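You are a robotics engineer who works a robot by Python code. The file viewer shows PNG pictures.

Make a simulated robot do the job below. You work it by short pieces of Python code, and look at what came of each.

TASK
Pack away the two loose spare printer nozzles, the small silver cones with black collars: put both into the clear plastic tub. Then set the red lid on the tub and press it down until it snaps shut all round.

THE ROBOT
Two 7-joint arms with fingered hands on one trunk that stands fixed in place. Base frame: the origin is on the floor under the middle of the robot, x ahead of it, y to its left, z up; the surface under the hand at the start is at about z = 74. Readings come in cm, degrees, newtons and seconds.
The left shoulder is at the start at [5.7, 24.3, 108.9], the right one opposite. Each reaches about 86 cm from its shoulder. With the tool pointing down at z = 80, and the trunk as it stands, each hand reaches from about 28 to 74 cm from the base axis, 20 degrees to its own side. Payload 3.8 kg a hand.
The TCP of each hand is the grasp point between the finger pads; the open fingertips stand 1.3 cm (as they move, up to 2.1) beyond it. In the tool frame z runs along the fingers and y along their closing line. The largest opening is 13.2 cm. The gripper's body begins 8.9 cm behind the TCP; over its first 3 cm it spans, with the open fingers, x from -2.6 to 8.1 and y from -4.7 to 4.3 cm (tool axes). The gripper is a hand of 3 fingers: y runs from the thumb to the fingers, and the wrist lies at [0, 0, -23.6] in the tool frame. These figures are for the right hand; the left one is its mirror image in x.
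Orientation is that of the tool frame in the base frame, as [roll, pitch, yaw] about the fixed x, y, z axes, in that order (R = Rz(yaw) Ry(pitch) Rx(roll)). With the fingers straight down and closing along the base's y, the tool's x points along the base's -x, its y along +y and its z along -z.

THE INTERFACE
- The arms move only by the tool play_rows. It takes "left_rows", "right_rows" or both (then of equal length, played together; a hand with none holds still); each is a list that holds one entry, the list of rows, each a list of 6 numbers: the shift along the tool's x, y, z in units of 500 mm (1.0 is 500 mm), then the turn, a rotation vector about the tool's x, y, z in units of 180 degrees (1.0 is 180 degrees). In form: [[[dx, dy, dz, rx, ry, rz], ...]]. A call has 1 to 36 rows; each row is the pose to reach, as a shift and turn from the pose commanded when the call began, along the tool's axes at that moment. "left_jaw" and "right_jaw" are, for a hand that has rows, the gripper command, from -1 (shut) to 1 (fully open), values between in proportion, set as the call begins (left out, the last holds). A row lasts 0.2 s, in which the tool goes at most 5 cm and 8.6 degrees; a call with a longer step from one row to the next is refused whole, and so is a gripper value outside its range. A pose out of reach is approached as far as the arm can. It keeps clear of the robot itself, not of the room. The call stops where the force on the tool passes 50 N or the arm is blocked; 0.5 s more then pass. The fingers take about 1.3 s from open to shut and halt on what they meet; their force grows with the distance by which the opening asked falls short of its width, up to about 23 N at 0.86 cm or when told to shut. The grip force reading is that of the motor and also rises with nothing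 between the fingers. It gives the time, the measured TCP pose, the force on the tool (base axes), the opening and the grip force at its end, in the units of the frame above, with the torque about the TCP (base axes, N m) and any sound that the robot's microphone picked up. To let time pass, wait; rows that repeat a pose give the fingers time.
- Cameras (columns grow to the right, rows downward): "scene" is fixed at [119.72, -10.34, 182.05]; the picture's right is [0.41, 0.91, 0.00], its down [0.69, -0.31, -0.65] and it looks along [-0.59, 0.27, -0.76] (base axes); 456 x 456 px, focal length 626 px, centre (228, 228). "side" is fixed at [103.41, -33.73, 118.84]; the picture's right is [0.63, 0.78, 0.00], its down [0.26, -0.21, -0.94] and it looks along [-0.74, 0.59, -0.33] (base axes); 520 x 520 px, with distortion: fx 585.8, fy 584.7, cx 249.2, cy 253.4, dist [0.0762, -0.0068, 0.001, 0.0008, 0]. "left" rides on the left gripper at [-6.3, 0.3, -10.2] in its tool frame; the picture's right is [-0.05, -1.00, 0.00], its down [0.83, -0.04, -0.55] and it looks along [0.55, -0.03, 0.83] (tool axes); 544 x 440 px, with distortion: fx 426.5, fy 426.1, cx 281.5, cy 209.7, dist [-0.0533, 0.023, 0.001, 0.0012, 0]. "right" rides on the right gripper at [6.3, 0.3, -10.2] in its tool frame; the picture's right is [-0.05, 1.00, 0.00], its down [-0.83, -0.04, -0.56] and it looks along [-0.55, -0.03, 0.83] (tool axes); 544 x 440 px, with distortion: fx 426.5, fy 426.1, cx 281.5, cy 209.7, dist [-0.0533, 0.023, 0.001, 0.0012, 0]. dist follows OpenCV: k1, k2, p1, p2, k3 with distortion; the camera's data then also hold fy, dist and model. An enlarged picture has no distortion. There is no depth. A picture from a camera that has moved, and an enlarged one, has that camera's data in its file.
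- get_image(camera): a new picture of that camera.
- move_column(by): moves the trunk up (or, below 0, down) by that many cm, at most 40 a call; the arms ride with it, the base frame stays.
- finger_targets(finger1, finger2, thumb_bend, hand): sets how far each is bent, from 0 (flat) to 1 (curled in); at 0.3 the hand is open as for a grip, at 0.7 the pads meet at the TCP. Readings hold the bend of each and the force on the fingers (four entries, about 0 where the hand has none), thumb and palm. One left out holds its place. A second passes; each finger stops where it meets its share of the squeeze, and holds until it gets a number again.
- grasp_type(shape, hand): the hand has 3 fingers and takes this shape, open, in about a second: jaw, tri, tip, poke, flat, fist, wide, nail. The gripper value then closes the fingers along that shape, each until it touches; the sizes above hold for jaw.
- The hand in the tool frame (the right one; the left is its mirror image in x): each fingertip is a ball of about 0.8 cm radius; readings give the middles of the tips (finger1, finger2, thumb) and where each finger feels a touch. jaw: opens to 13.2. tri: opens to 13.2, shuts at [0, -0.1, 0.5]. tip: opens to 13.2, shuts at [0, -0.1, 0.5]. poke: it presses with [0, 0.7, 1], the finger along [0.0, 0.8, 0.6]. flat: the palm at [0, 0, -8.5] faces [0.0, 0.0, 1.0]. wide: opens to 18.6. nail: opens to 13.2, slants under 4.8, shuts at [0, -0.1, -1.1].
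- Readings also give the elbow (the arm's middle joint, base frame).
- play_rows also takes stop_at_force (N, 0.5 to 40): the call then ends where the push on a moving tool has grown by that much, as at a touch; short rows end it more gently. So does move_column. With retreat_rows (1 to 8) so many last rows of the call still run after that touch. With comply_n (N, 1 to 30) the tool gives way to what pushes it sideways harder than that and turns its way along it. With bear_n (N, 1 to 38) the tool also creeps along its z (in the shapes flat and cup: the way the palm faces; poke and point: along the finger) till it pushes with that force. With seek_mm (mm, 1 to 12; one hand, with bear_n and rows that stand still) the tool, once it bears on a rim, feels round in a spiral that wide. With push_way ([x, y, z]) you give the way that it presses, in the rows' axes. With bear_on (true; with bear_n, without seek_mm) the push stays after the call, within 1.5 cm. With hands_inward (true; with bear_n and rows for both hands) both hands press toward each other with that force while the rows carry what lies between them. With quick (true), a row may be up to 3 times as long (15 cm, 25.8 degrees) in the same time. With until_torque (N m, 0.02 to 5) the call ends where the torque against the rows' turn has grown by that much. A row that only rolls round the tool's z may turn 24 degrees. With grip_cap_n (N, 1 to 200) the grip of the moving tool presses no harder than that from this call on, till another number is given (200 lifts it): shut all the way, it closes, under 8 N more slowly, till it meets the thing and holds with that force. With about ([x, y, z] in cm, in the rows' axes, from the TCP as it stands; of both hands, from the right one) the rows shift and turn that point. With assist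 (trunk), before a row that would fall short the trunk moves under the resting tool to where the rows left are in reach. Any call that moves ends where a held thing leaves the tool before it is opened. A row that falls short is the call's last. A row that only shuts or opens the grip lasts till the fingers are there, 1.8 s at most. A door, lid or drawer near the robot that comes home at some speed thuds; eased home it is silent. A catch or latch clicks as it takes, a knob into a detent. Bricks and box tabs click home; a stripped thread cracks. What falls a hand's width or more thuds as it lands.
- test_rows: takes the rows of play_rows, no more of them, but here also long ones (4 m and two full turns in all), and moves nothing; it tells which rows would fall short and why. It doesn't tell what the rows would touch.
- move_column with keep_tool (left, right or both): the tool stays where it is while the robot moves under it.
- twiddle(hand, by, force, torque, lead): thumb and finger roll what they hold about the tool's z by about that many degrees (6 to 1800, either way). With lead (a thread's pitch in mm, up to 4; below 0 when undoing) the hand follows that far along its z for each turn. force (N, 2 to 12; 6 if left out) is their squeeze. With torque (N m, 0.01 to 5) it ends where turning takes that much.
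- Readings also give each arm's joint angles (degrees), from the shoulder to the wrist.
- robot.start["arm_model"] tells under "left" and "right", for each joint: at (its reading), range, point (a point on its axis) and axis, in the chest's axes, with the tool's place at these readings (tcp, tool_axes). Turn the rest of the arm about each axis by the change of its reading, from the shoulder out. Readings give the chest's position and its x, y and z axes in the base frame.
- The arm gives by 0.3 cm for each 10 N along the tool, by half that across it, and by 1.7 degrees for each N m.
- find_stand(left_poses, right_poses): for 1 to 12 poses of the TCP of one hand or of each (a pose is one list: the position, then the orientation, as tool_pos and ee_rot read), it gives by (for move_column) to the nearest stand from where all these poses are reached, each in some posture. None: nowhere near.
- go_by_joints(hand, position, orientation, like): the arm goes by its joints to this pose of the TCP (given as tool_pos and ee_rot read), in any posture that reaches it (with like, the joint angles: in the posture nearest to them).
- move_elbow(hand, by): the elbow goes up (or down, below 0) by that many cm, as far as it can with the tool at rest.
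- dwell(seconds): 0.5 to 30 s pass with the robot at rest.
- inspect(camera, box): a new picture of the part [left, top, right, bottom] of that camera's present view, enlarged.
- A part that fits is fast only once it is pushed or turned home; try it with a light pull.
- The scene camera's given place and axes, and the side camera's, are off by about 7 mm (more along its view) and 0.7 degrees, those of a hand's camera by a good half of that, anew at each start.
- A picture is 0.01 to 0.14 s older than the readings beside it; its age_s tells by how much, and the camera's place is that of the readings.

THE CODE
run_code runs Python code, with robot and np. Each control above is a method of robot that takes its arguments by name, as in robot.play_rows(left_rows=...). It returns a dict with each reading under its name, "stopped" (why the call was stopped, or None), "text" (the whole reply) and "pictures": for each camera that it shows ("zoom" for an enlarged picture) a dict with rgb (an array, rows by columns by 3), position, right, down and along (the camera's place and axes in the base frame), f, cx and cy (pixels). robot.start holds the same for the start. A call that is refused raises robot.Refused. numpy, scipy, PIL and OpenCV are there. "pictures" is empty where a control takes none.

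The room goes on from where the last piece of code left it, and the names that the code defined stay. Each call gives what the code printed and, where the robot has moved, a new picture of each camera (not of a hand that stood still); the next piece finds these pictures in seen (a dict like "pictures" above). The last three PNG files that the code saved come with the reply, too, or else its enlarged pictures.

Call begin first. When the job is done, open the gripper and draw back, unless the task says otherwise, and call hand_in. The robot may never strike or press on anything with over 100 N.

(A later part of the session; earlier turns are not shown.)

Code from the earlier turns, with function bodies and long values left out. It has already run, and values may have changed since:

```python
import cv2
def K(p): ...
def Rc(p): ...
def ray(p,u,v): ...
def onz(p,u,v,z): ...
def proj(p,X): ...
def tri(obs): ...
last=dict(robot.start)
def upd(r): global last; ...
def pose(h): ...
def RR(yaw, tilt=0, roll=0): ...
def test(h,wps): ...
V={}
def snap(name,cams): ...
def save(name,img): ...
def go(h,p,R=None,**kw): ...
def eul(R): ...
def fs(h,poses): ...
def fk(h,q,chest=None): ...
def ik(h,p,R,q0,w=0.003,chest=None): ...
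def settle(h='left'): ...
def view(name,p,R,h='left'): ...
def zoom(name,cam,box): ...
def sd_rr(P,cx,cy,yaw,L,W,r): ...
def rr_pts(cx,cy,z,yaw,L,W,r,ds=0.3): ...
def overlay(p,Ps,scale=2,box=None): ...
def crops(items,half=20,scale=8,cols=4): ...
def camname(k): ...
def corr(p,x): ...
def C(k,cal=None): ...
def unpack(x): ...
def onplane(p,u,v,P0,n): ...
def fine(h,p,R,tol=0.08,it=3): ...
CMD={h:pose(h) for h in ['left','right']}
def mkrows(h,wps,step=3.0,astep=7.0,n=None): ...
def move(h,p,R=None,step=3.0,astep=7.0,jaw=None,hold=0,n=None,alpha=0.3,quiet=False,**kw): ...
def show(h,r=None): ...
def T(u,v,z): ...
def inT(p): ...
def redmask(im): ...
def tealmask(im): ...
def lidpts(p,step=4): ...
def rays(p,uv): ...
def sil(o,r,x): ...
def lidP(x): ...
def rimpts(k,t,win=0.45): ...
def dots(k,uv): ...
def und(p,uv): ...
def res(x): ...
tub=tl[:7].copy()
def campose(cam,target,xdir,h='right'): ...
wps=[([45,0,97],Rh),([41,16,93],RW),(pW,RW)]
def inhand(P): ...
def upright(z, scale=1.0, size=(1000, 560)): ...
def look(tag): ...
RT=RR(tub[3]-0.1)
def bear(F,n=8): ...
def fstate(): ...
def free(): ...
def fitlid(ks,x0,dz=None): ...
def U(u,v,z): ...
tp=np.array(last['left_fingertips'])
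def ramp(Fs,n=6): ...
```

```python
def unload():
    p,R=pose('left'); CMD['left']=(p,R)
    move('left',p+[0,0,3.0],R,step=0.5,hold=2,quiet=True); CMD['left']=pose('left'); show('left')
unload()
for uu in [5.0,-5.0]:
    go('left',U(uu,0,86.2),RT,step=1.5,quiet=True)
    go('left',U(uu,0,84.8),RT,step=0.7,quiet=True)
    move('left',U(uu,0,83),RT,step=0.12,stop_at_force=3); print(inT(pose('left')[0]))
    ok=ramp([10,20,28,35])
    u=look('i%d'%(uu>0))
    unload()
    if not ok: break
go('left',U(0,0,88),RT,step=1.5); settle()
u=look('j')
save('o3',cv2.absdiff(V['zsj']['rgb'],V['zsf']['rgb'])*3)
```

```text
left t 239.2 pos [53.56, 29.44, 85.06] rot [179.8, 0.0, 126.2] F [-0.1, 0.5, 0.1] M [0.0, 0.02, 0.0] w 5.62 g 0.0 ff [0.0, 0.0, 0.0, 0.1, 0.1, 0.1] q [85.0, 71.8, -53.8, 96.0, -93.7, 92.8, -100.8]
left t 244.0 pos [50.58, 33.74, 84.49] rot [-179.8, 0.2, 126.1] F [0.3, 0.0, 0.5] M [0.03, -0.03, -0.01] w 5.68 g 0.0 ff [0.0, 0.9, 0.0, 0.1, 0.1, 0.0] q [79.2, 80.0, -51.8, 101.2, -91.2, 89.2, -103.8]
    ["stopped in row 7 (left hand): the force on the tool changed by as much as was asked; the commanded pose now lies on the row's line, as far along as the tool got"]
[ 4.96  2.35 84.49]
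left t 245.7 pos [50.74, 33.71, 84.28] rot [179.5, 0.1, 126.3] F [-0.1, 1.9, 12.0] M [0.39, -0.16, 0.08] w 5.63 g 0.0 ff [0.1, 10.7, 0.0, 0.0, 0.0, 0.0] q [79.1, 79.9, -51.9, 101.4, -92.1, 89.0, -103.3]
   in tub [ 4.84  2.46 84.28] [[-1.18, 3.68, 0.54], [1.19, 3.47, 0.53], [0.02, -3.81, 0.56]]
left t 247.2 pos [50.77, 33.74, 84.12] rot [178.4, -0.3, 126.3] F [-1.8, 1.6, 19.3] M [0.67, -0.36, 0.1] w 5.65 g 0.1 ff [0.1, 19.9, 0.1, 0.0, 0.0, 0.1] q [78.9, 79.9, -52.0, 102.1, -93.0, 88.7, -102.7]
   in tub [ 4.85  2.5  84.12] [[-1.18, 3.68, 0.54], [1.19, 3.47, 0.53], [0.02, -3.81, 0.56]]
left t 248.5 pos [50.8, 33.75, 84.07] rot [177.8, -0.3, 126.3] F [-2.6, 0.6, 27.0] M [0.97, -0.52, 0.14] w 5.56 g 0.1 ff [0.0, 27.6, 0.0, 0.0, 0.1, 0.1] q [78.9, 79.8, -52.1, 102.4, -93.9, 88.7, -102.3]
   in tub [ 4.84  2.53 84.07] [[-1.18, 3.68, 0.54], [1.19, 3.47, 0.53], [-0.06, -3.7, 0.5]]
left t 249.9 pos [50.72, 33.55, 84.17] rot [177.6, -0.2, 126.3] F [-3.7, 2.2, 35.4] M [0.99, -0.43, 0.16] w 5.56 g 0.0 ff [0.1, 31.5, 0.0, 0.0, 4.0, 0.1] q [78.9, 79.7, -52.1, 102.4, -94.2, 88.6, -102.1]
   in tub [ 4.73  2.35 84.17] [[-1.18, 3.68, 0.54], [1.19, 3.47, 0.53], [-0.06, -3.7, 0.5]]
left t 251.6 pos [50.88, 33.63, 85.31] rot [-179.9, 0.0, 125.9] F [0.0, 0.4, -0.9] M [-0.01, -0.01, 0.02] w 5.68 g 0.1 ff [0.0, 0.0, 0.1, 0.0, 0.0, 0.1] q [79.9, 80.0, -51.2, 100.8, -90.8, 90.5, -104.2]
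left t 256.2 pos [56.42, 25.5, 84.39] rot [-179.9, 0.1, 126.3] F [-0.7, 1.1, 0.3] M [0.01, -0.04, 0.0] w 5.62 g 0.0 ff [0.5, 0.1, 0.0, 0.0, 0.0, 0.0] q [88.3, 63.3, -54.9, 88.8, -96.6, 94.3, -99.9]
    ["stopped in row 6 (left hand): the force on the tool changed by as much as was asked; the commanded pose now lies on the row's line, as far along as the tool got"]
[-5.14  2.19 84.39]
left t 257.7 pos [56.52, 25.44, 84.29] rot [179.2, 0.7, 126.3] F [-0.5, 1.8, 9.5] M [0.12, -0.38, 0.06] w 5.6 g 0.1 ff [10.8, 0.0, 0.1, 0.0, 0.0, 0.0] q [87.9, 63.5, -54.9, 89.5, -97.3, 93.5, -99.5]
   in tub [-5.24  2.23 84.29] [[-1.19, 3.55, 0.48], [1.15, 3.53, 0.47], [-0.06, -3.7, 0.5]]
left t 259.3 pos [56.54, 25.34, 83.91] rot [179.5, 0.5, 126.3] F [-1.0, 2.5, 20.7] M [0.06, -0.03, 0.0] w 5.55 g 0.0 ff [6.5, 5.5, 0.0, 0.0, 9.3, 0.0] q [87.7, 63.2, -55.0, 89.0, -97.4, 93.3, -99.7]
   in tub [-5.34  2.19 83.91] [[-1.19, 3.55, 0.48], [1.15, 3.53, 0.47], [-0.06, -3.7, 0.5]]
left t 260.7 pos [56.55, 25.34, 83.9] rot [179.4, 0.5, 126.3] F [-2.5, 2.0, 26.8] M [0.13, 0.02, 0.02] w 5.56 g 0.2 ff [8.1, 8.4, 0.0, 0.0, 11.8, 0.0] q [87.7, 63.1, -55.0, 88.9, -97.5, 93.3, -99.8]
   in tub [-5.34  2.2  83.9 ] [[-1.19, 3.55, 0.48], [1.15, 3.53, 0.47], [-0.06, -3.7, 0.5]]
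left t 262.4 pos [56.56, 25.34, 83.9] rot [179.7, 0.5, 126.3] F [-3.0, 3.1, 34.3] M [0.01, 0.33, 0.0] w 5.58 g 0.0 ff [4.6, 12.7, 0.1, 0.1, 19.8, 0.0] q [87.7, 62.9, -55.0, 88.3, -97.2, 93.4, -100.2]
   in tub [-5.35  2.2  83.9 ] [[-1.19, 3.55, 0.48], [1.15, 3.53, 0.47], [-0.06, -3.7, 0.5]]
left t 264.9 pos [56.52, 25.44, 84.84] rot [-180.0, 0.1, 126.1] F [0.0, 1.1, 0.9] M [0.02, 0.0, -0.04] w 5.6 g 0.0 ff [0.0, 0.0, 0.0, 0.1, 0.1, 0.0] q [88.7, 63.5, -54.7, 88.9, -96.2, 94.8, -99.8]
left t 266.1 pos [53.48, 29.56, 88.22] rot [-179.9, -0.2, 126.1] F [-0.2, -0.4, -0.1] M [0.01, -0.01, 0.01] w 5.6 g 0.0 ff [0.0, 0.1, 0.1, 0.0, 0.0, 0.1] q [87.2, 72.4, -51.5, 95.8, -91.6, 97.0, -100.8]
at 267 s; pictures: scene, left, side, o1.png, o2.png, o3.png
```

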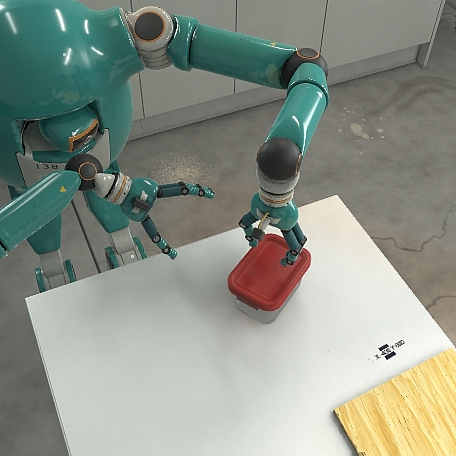

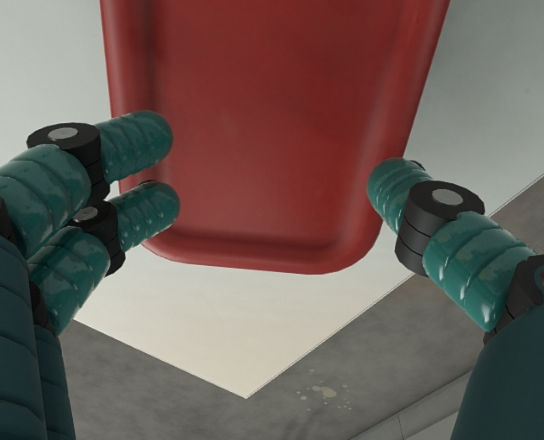

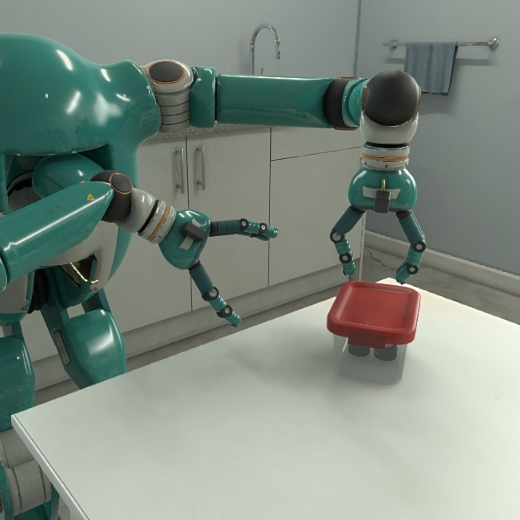

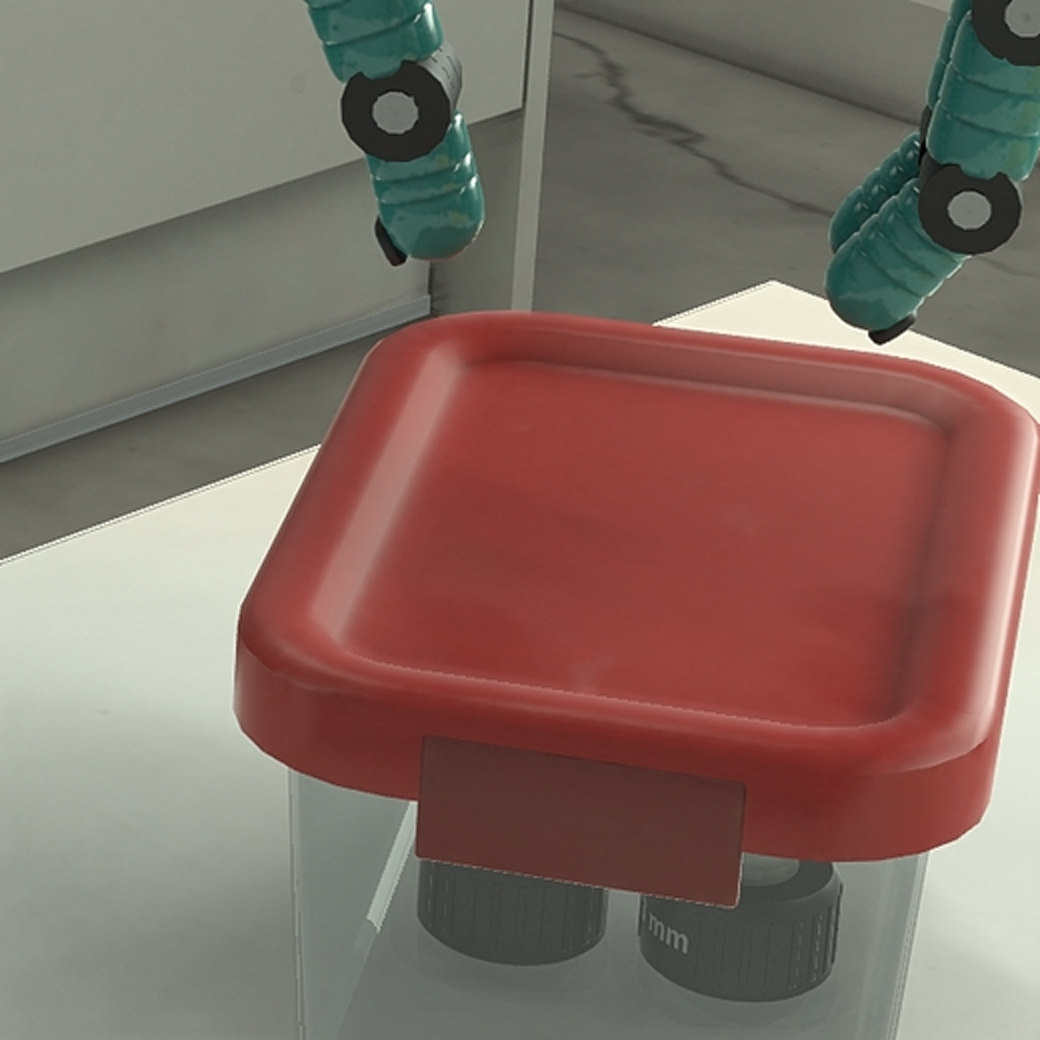

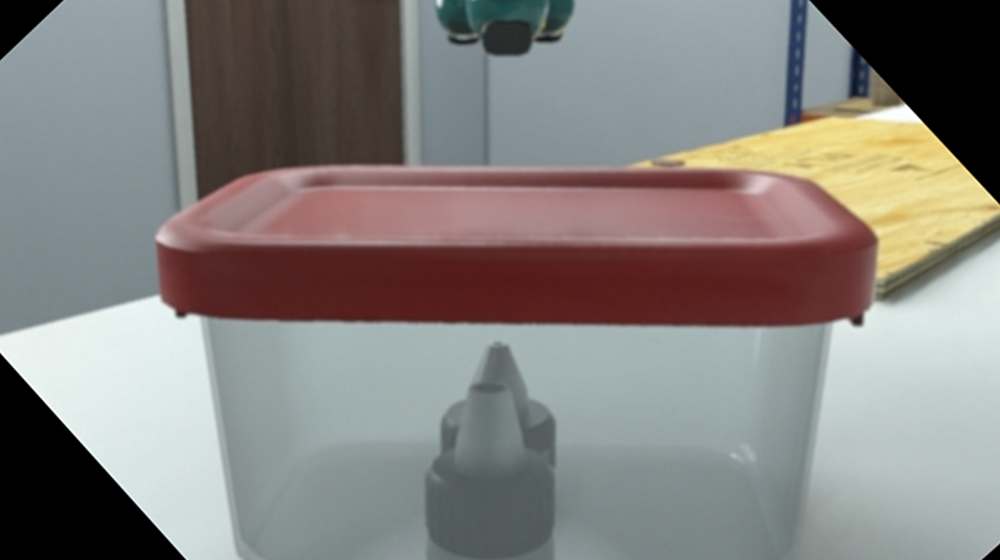

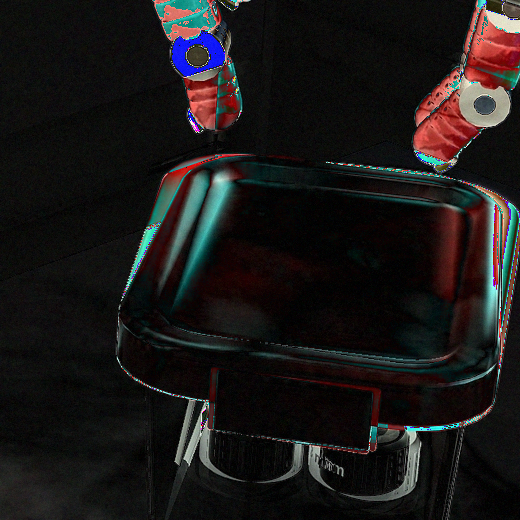

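```python
move('left',U(-3,0,91),RT,step=2,jaw=1,hold=6,quiet=True); upd(robot.dwell(seconds=1.5)); fstate()
view('e2',U(-6,0,94),RT)
y,e=fitlid(['e2_left'],[*U(0,0,0)[:2],tub[3]-3,6.2]); print(y,e,inT([y[0],y[1],0]))
RG=RR(y[2]-0.15); G=np.array([y[0],y[1],0])
go('left',G+[0,0,88],RG,step=2)
go('left',G+[0,0,85.2],RG,step=1); settle(); fstate()
snap('e3',['left']); y2,e=fitlid(['e3_left'],y); print(y2,e); print(pose('left')[1].inv().apply(np.r_[y2[:2],85]-pose('left')[0]))
```

```text
jaw [[-1.17, 7.44, 0.5], [1.11, 7.42, 0.56], [0.02, -7.52, 0.54]] [0.3, 0.3, 0.28] [0.1, 0.1, 0.1, 0.1, 0.0, 0.0] 0.1 13.11
left t 271.8 pos [56.93, 24.55, 93.93] rot [180.0, 0.1, 126.1] F [0.2, 0.3, -1.2] M [0.01, 0.0, 0.01] w 13.11 g 0.1 ff [0.0, 0.1, 0.0, 0.0, 0.0, 0.0] q [98.9, 63.6, -54.0, 85.6, -90.7, 103.3, -99.7]
[ 53.89  29.62 -57.49   6.19] 0.024590419630896587 [-0.32  2.58  0.  ]
left t 273.8 pos [53.96, 29.63, 88.08] rot [179.9, 0.1, 122.3] F [-0.5, 0.2, -0.1] M [-0.01, -0.01, 0.0] w 13.11 g 0.1 ff [0.0, 0.0, 0.1, 0.0, 0.0, 0.1] q [88.0, 72.6, -53.3, 94.8, -91.4, 95.5, -105.5]
left t 274.9 pos [53.9, 29.8, 85.25] rot [179.9, 0.1, 122.3] F [-0.8, 0.0, 0.7] M [-0.04, 0.0, -0.02] w 13.11 g 0.0 ff [0.0, 0.1, 0.0, 0.0, 0.1, 0.1] q [85.3, 71.8, -54.2, 95.0, -93.4, 92.6, -105.5]
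    jaw [[-1.17, 7.44, 0.5], [1.11, 7.42, 0.56], [0.02, -7.52, 0.54]] [0.3, 0.3, 0.28] [0.0, 0.0, 0.0, 0.0, 0.1, 0.1] 0.0 13.11
[ 53.96  29.57 -57.52   6.3 ] 0.011452111104758078
[-0.24 -0.07  0.25]
at 275 s; pictures: scene, left, side, e2.png
```

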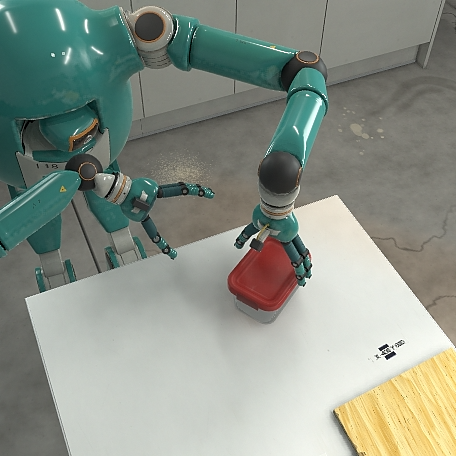

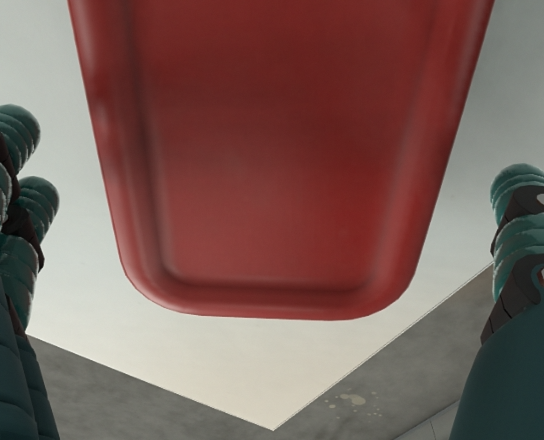

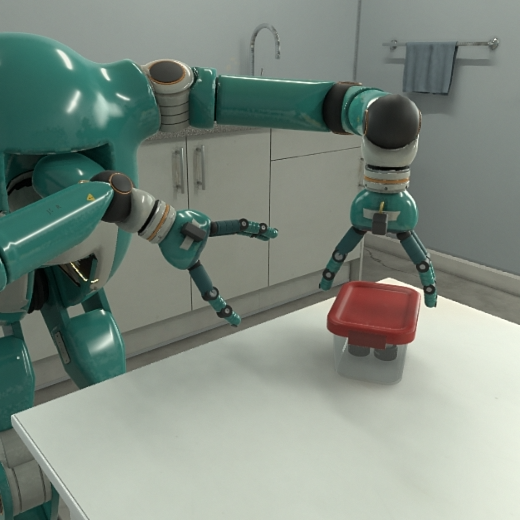

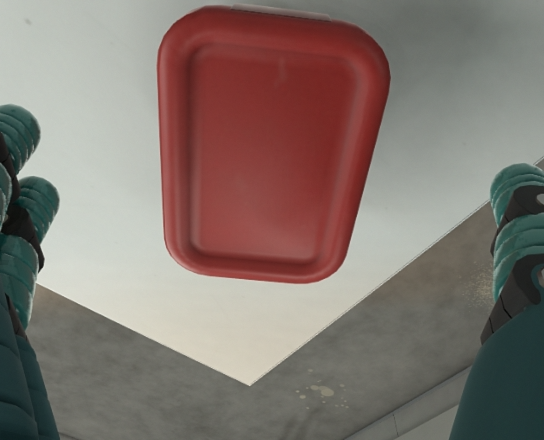

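```python
G=np.array([53.92,29.58,0])
move('left',G+[0,0,82.3],RG,step=0.3,stop_at_force=3,hold=2)
assert not last['stopped']
move('left',CMD['left'][0],n=1,hold=6,jaw=-1,grip_cap_n=12); fstate()
upd(robot.dwell(seconds=1.5)); show('left'); z0=pose('left')[0][2]
zoom('k0','side',[305,265,435,395])
move('left',CMD['left'][0]+[0,0,0.7],step=0.1,hold=2,stop_at_force=6)
upd(robot.dwell(seconds=1.5)); show('left'); print(pose('left')[0][2]-z0)
zoom('k1','side',[305,265,435,395])
save('o1',np.hstack([V['k0']['rgb'],V['k1']['rgb']]))
```

```text
left t 278.0 pos [53.98, 29.67, 82.33] rot [179.9, 0.1, 122.3] F [0.1, 0.8, -0.1] M [-0.01, -0.02, 0.0] w 13.11 g 0.1 ff [0.0, 0.0, 0.0, 0.0, 0.0, 0.1] q [82.8, 70.5, -55.3, 94.4, -95.5, 89.6, -105.6]
left t 280.4 pos [53.96, 29.65, 82.38] rot [-180.0, 0.1, 122.3] F [-0.8, 0.2, 1.3] M [-0.01, 0.0, 0.0] w 11.56 g 12.1 ff [6.0, 6.0, 0.1, 0.0, 11.9, 0.1] q [82.9, 70.6, -55.3, 94.4, -95.4, 89.7, -105.6]
    jaw [[-1.28, 6.34, 0.6], [1.3, 6.4, 0.61], [-0.01, -6.72, 0.48]] [0.36, 0.36, 0.35] [6.0, 6.0, 0.1, 0.0, 11.9, 0.1] 12.1 11.56
left t 281.9 pos [53.96, 29.65, 82.38] rot [-180.0, 0.1, 122.3] F [-0.8, 0.0, -0.2] M [-0.01, 0.03, -0.01] w 11.56 g 12.5 ff [6.1, 6.0, 0.1, 0.1, 11.9, 0.0] q [82.9, 70.6, -55.3, 94.4, -95.4, 89.7, -105.6]
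left t 284.1 pos [54.0, 29.72, 83.05] rot [179.9, 0.1, 122.3] F [0.1, 0.0, -1.9] M [0.01, 0.01, 0.02] w 11.56 g 12.0 ff [6.0, 5.9, 0.0, 0.1, 11.9, 0.0] q [83.4, 70.9, -55.0, 94.6, -95.0, 90.4, -105.6]
left t 285.6 pos [54.0, 29.72, 83.04] rot [179.9, 0.1, 122.3] F [-0.5, 0.4, -1.8] M [0.02, 0.0, 0.0] w 11.56 g 12.1 ff [6.0, 6.0, 0.1, 0.0, 11.9, 0.0] q [83.4, 70.9, -55.0, 94.6, -95.0, 90.4, -105.6]
0.6600000000000108
at 286 s; pictures: scene, left, side, k0.png, k1.png, o1.png
```

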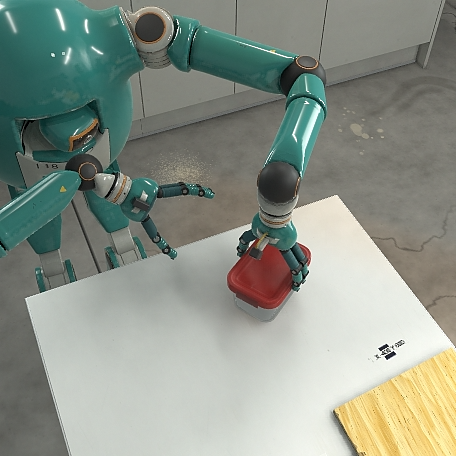

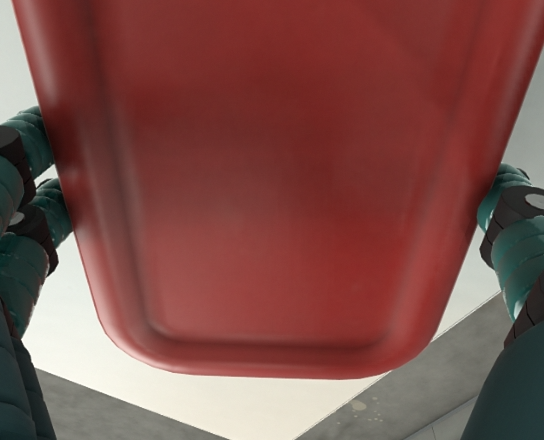

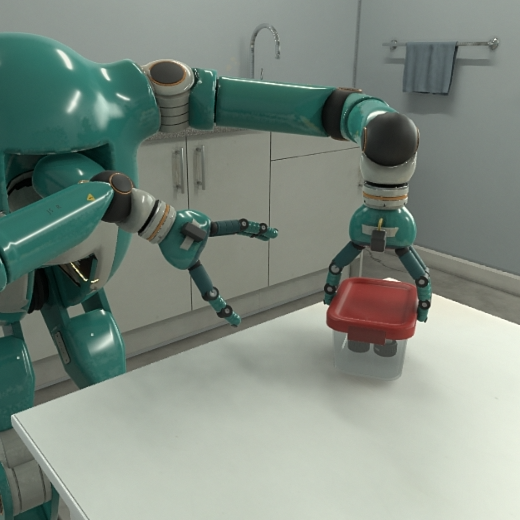

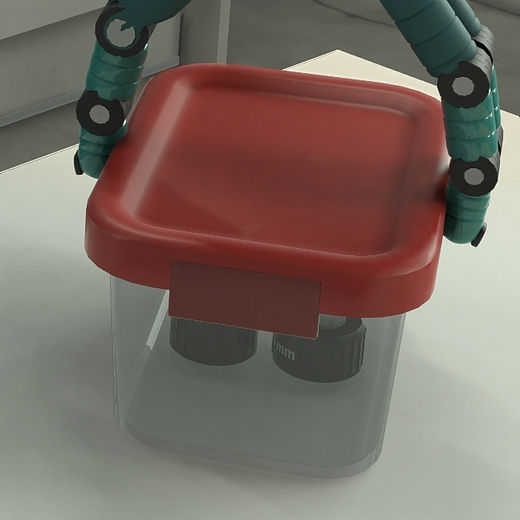

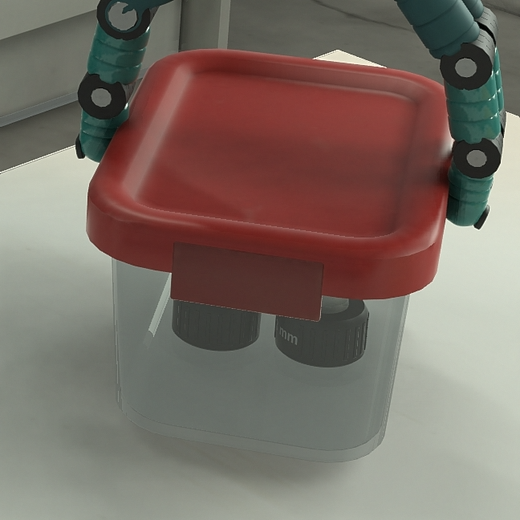

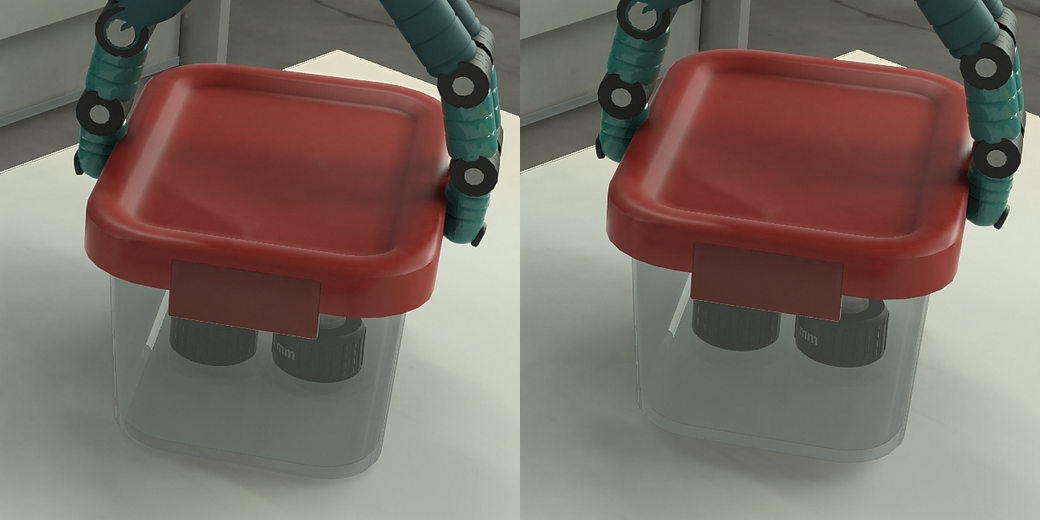

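```python
move('left',T(0,0.05,83.05),RT,step=0.3,astep=0.6,hold=2)
move('left',T(0,0.05,81.9),RT,step=0.08,stop_at_force=4); print(inT(pose('left')[0]))
settle(); show('left')
assert last['left_wrist_force'][2]>-0.9
move('left',CMD['left'][0],n=1,hold=5,jaw=1,grip_cap_n=200); settle(); fstate()
assert last['left_width']>12.8
move('left',T(0,0.05,85.5),RT,step=0.4,stop_at_force=3)
if not last['stopped']:
    go('left',T(0,0.05,92),RT,step=1.5)
    view('e4',T(-6,0,95),RT)
    y,e=fitlid(['e4_left'],[*T(0,0,0)[:2],tub[3],6.2]); print(y,e,inT([y[0],y[1],0]))
    u=look('m')
```

```text
left t 287.9 pos [51.57, 28.5, 83.09] rot [-180.0, -0.4, 126.2] F [-0.1, 0.9, -0.8] M [-0.01, -0.03, -0.02] w 11.49 g 11.4 ff [5.9, 5.8, 0.1, 0.0, 11.6, 0.0] q [82.3, 72.2, -54.6, 100.8, -94.8, 90.6, -96.9]
left t 291.0 pos [51.55, 28.33, 82.33] rot [179.9, -0.4, 126.2] F [-0.4, -0.3, -2.1] M [-0.01, -0.01, 0.0] w 11.42 g 12.1 ff [5.8, 5.8, 0.1, 0.0, 11.6, 0.0] q [81.7, 71.8, -54.9, 100.8, -95.4, 90.0, -96.8]
    ["stopped in row 13 (left hand): the force on the tool changed by as much as was asked; the commanded pose now lies on the row's line, as far along as the tool got"]
[ 0.03 -0.07 82.33]
left t 291.6 pos [51.56, 28.33, 82.33] rot [179.9, -0.4, 126.2] F [-0.1, 0.2, -1.6] M [0.03, -0.03, 0.04] w 11.42 g 11.8 ff [5.8, 5.9, 0.0, 0.0, 11.7, 0.0] q [81.7, 71.8, -54.9, 100.8, -95.4, 90.0, -96.8]
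Traceback (most recent call last):
  File "code58", line 5, in <module>
    assert last['left_wrist_force'][2]>-0.9
           ^^^^^^^^^^^^^^^^^^^^^^^^^^^^^^^^
AssertionError
at 292 s; pictures: scene, left, side
```

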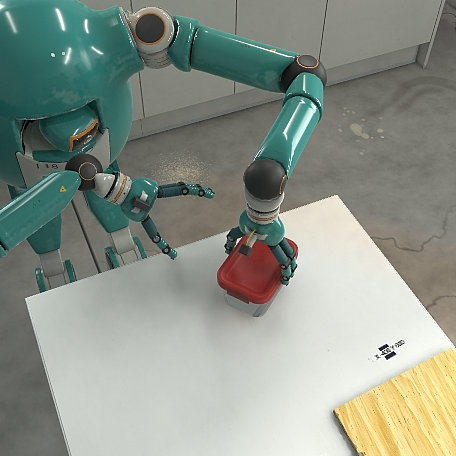

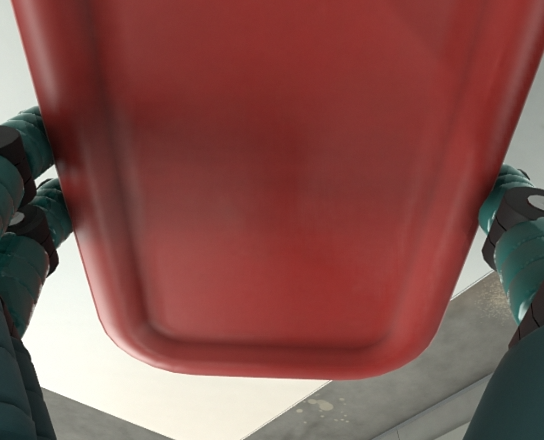

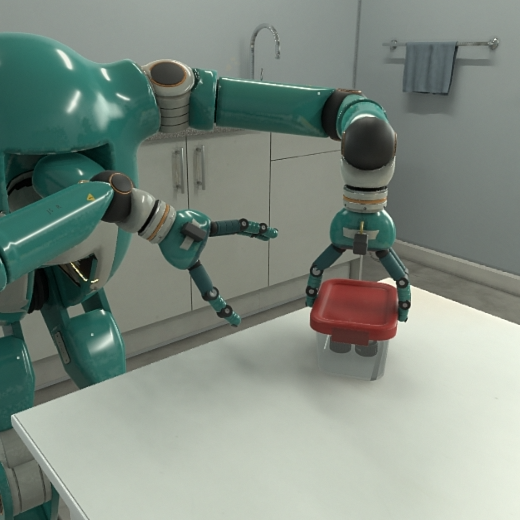

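```python
bear(2.5,6); settle(); show('left')
assert last['left_wrist_force'][2]>-0.9
move('left',CMD['left'][0],n=1,hold=5,jaw=1,grip_cap_n=200); settle(); fstate()
assert last['left_width']>12.8
move('left',T(0,0.0,85.5),RT,step=0.4,stop_at_force=3)
if not last['stopped']:
    go('left',T(0,0.05,92),RT,step=1.5)
    view('e4',T(-6,0,95),RT)
    y,e=fitlid(['e4_left'],[*T(0,0,0)[:2],tub[3],6.2]); print(y,e,inT([y[0],y[1],0]))
    u=look('m')
```

```text
left t 292.9 pos [51.56, 28.33, 82.31] rot [179.9, -0.3, 126.3] F [-0.7, 0.2, 0.5] M [0.06, -0.03, -0.01] w 11.42 g 12.1 ff [5.9, 5.8, 0.1, 0.1, 11.6, 0.0] q [81.7, 71.8, -54.9, 100.8, -95.5, 90.0, -96.8]
   in tub [ 0.02 -0.06 82.31] [[-1.28, 6.34, 0.6], [1.3, 6.4, 0.61], [0.01, -6.73, 0.44]]
left t 293.5 pos [51.56, 28.33, 82.31] rot [179.8, -0.4, 126.4] F [0.2, 0.9, 0.2] M [0.0, -0.02, 0.02] w 11.42 g 12.0 ff [5.8, 5.7, 0.0, 0.1, 11.6, 0.0] q [81.7, 71.8, -54.9, 100.8, -95.5, 90.0, -96.8]
left t 295.6 pos [51.6, 28.18, 82.18] rot [-180.0, -0.5, 126.0] F [0.0, -0.8, 0.0] M [-0.01, 0.02, -0.01] w 13.12 g 0.0 ff [0.0, 0.0, 0.0, 0.0, 0.0, 0.0] q [81.6, 71.8, -54.9, 100.7, -95.5, 89.9, -96.9]
    jaw [[-1.19, 7.38, 0.53], [1.27, 7.49, 0.52], [0.02, -7.57, 0.4]] [0.3, 0.3, 0.3] [0.0, 0.0, 0.0, 0.0, 0.0, 0.1] 0.0 13.12
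left t 298.3 pos [51.64, 28.44, 85.56] rot [-179.9, 0.1, 126.2] F [-0.8, 1.0, 0.7] M [-0.02, 0.01, 0.0] w 13.12 g 0.1 ff [0.0, 0.0, 0.1, 0.0, 0.0, 0.0] q [84.1, 73.2, -53.1, 101.1, -92.7, 92.8, -97.0]
left t 299.8 pos [51.64, 28.42, 92.05] rot [-179.9, 0.1, 126.2] F [0.5, -0.3, 0.1] M [0.0, -0.03, -0.04] w 13.12 g 0.0 ff [0.0, 0.1, 0.0, 0.0, 0.0, 0.1] q [90.1, 74.6, -50.2, 100.4, -87.8, 100.0, -96.8]
left t 301.0 pos [55.16, 23.38, 95.1] rot [-179.9, 0.1, 126.2] F [-0.2, -0.5, 0.6] M [-0.01, 0.01, 0.01] w 13.12 g 0.0 ff [0.0, 0.0, 0.0, 0.0, 0.1, 0.0] q [100.5, 65.4, -55.7, 90.6, -87.6, 102.9, -95.3]
[ 51.23  28.26 -53.53   6.13] 0.022169877417717032 [ 0.16 -0.37  0.  ]
at 301 s; pictures: scene, left, side, zwm.png, o1.png, o2.png
```

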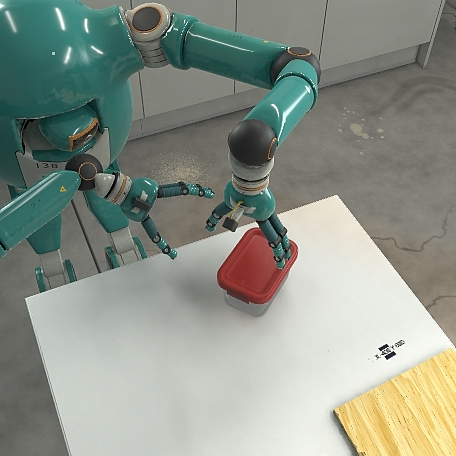

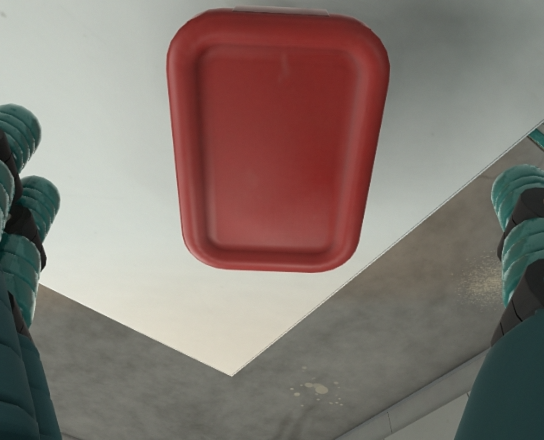

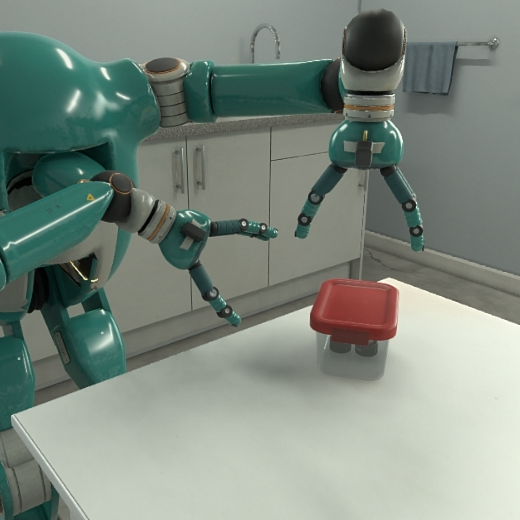

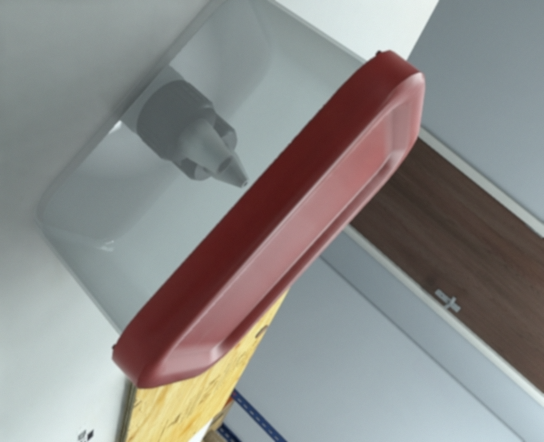

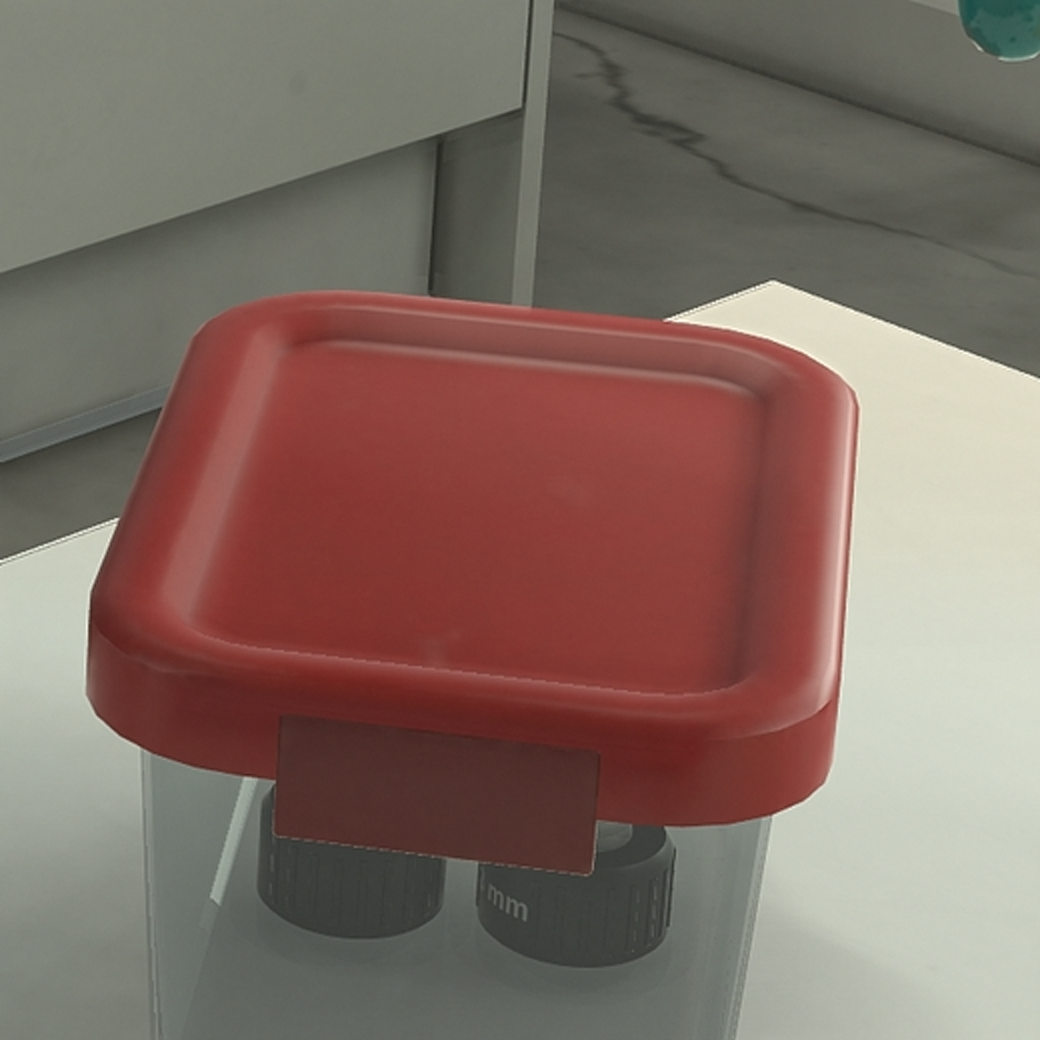

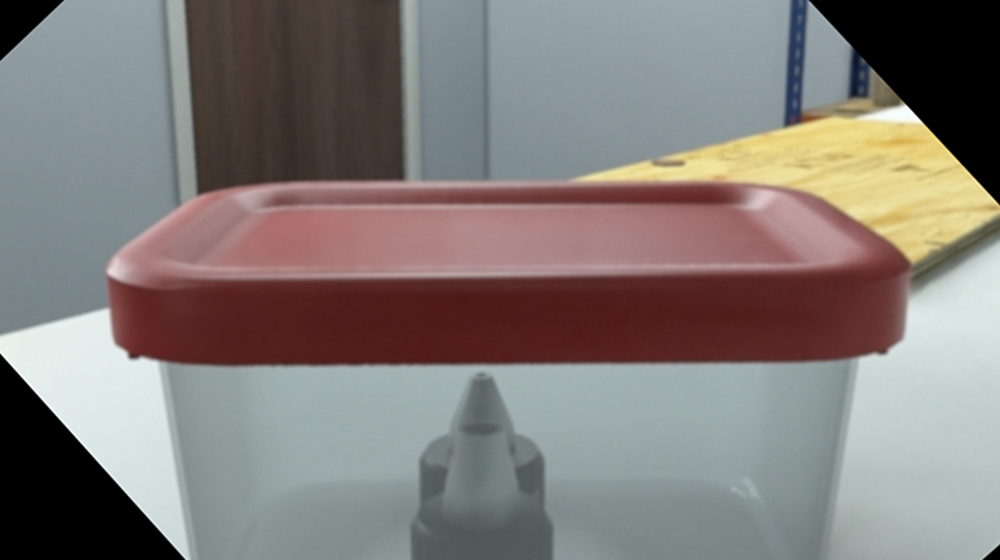

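```python
go('left',[50,44,102],RR(-30))
CMD['right']=pose('right')
go('right',wps[1][0],wps[1][1],step=2); go('right',wps[0][0],wps[0][1]); go('right',[42,-18,102],RR(30))
upd(robot.dwell(seconds=2)); show('left'); show('right')
zoom('fin1','side',[290,255,430,395]); zoom('fin2','scene',[195,205,325,335])
```

```text
left t 303.5 pos [50.03, 44.14, 101.82] rot [-179.5, 0.4, 150.0] F [-0.2, -0.5, -0.1] M [0.0, 0.01, 0.02] w 13.12 g 0.0 ff [0.0, 0.0, 0.0, 0.0, 0.0, 0.0] q [94.5, 91.5, -48.8, 86.4, -80.6, 107.1, -98.6]
right t 305.0 pos [41.02, 16.1, 92.85] rot [128.7, 27.1, 172.8] F [0.3, 0.4, -0.4] M [0.0, -0.02, 0.0] w 13.19 g 0.1 ff [0.0, 0.0, 0.0, 0.1, 0.0, 0.1] q [91.6, 35.1, -64.8, 127.1, 36.0, -62.5, 18.5]
right t 306.7 pos [44.99, -0.07, 97.0] rot [162.0, 14.4, -161.5] F [-1.0, 0.4, -0.2] M [-0.02, -0.02, -0.03] w 13.19 g 0.1 ff [0.0, 0.0, 0.1, 0.0, 0.1, 0.0] q [109.4, 56.0, -62.4, 116.2, 94.0, -75.9, -24.6]
right t 308.8 pos [41.83, -17.92, 101.94] rot [-179.8, 0.2, -150.2] F [0.4, -0.6, 0.4] M [-0.03, -0.01, 0.01] w 13.19 g 0.0 ff [0.0, 0.1, 0.1, 0.1, 0.0, 0.0] q [114.9, 73.6, -60.0, 117.4, 110.8, -101.8, -46.2]
left t 310.8 pos [50.03, 44.12, 102.07] rot [-179.7, 0.1, 149.9] F [-1.0, 0.3, 0.3] M [0.01, -0.01, -0.02] w 13.12 g 0.2 ff [0.0, 0.0, 0.0, 0.1, 0.0, 0.0] q [97.3, 91.9, -52.0, 86.4, -80.0, 106.6, -98.7]
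right t 310.8 pos [41.84, -17.92, 101.93] rot [-179.8, 0.2, -150.2] F [0.1, 0.5, -0.2] M [-0.02, 0.01, 0.0] w 13.19 g 0.1 ff [0.1, 0.1, 0.1, 0.0, 0.1, 0.0] q [114.9, 73.6, -60.0, 117.4, 110.7, -101.8, -46.1]
at 311 s; pictures: scene, right, left, side, fin1.png, fin2.png
```

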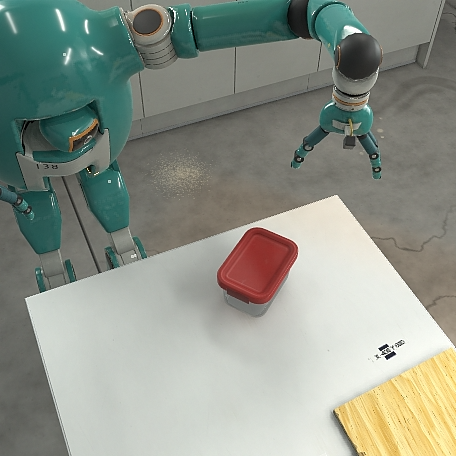

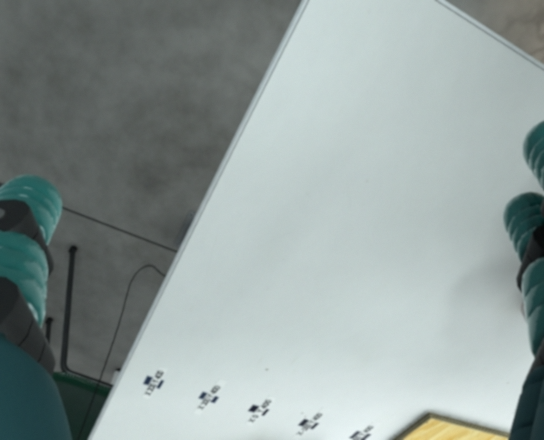

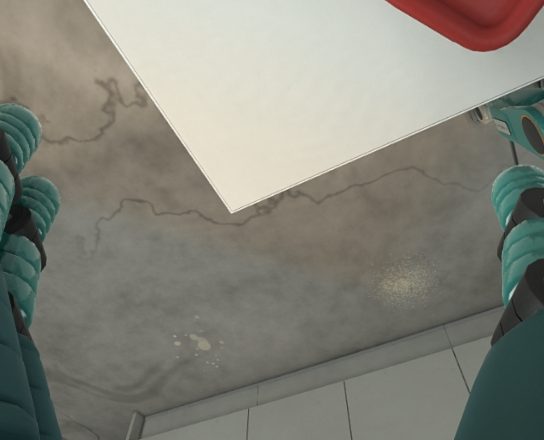

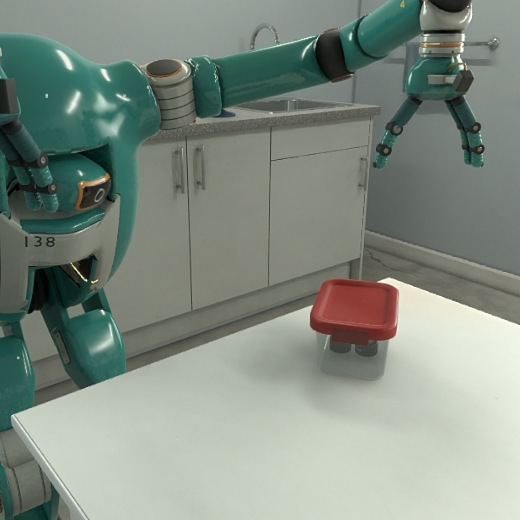

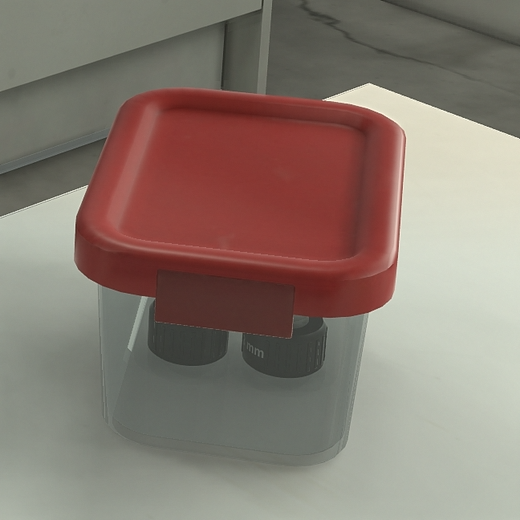

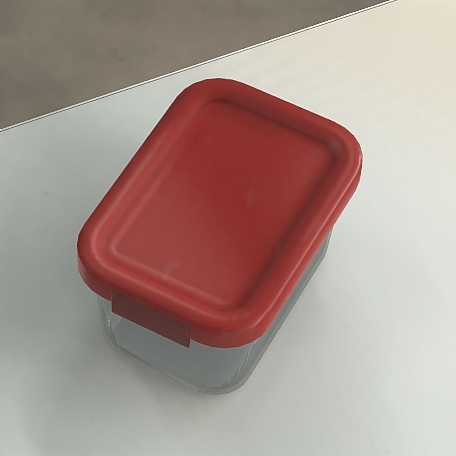

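Request:
hand_in()

```text
Handed in.
```

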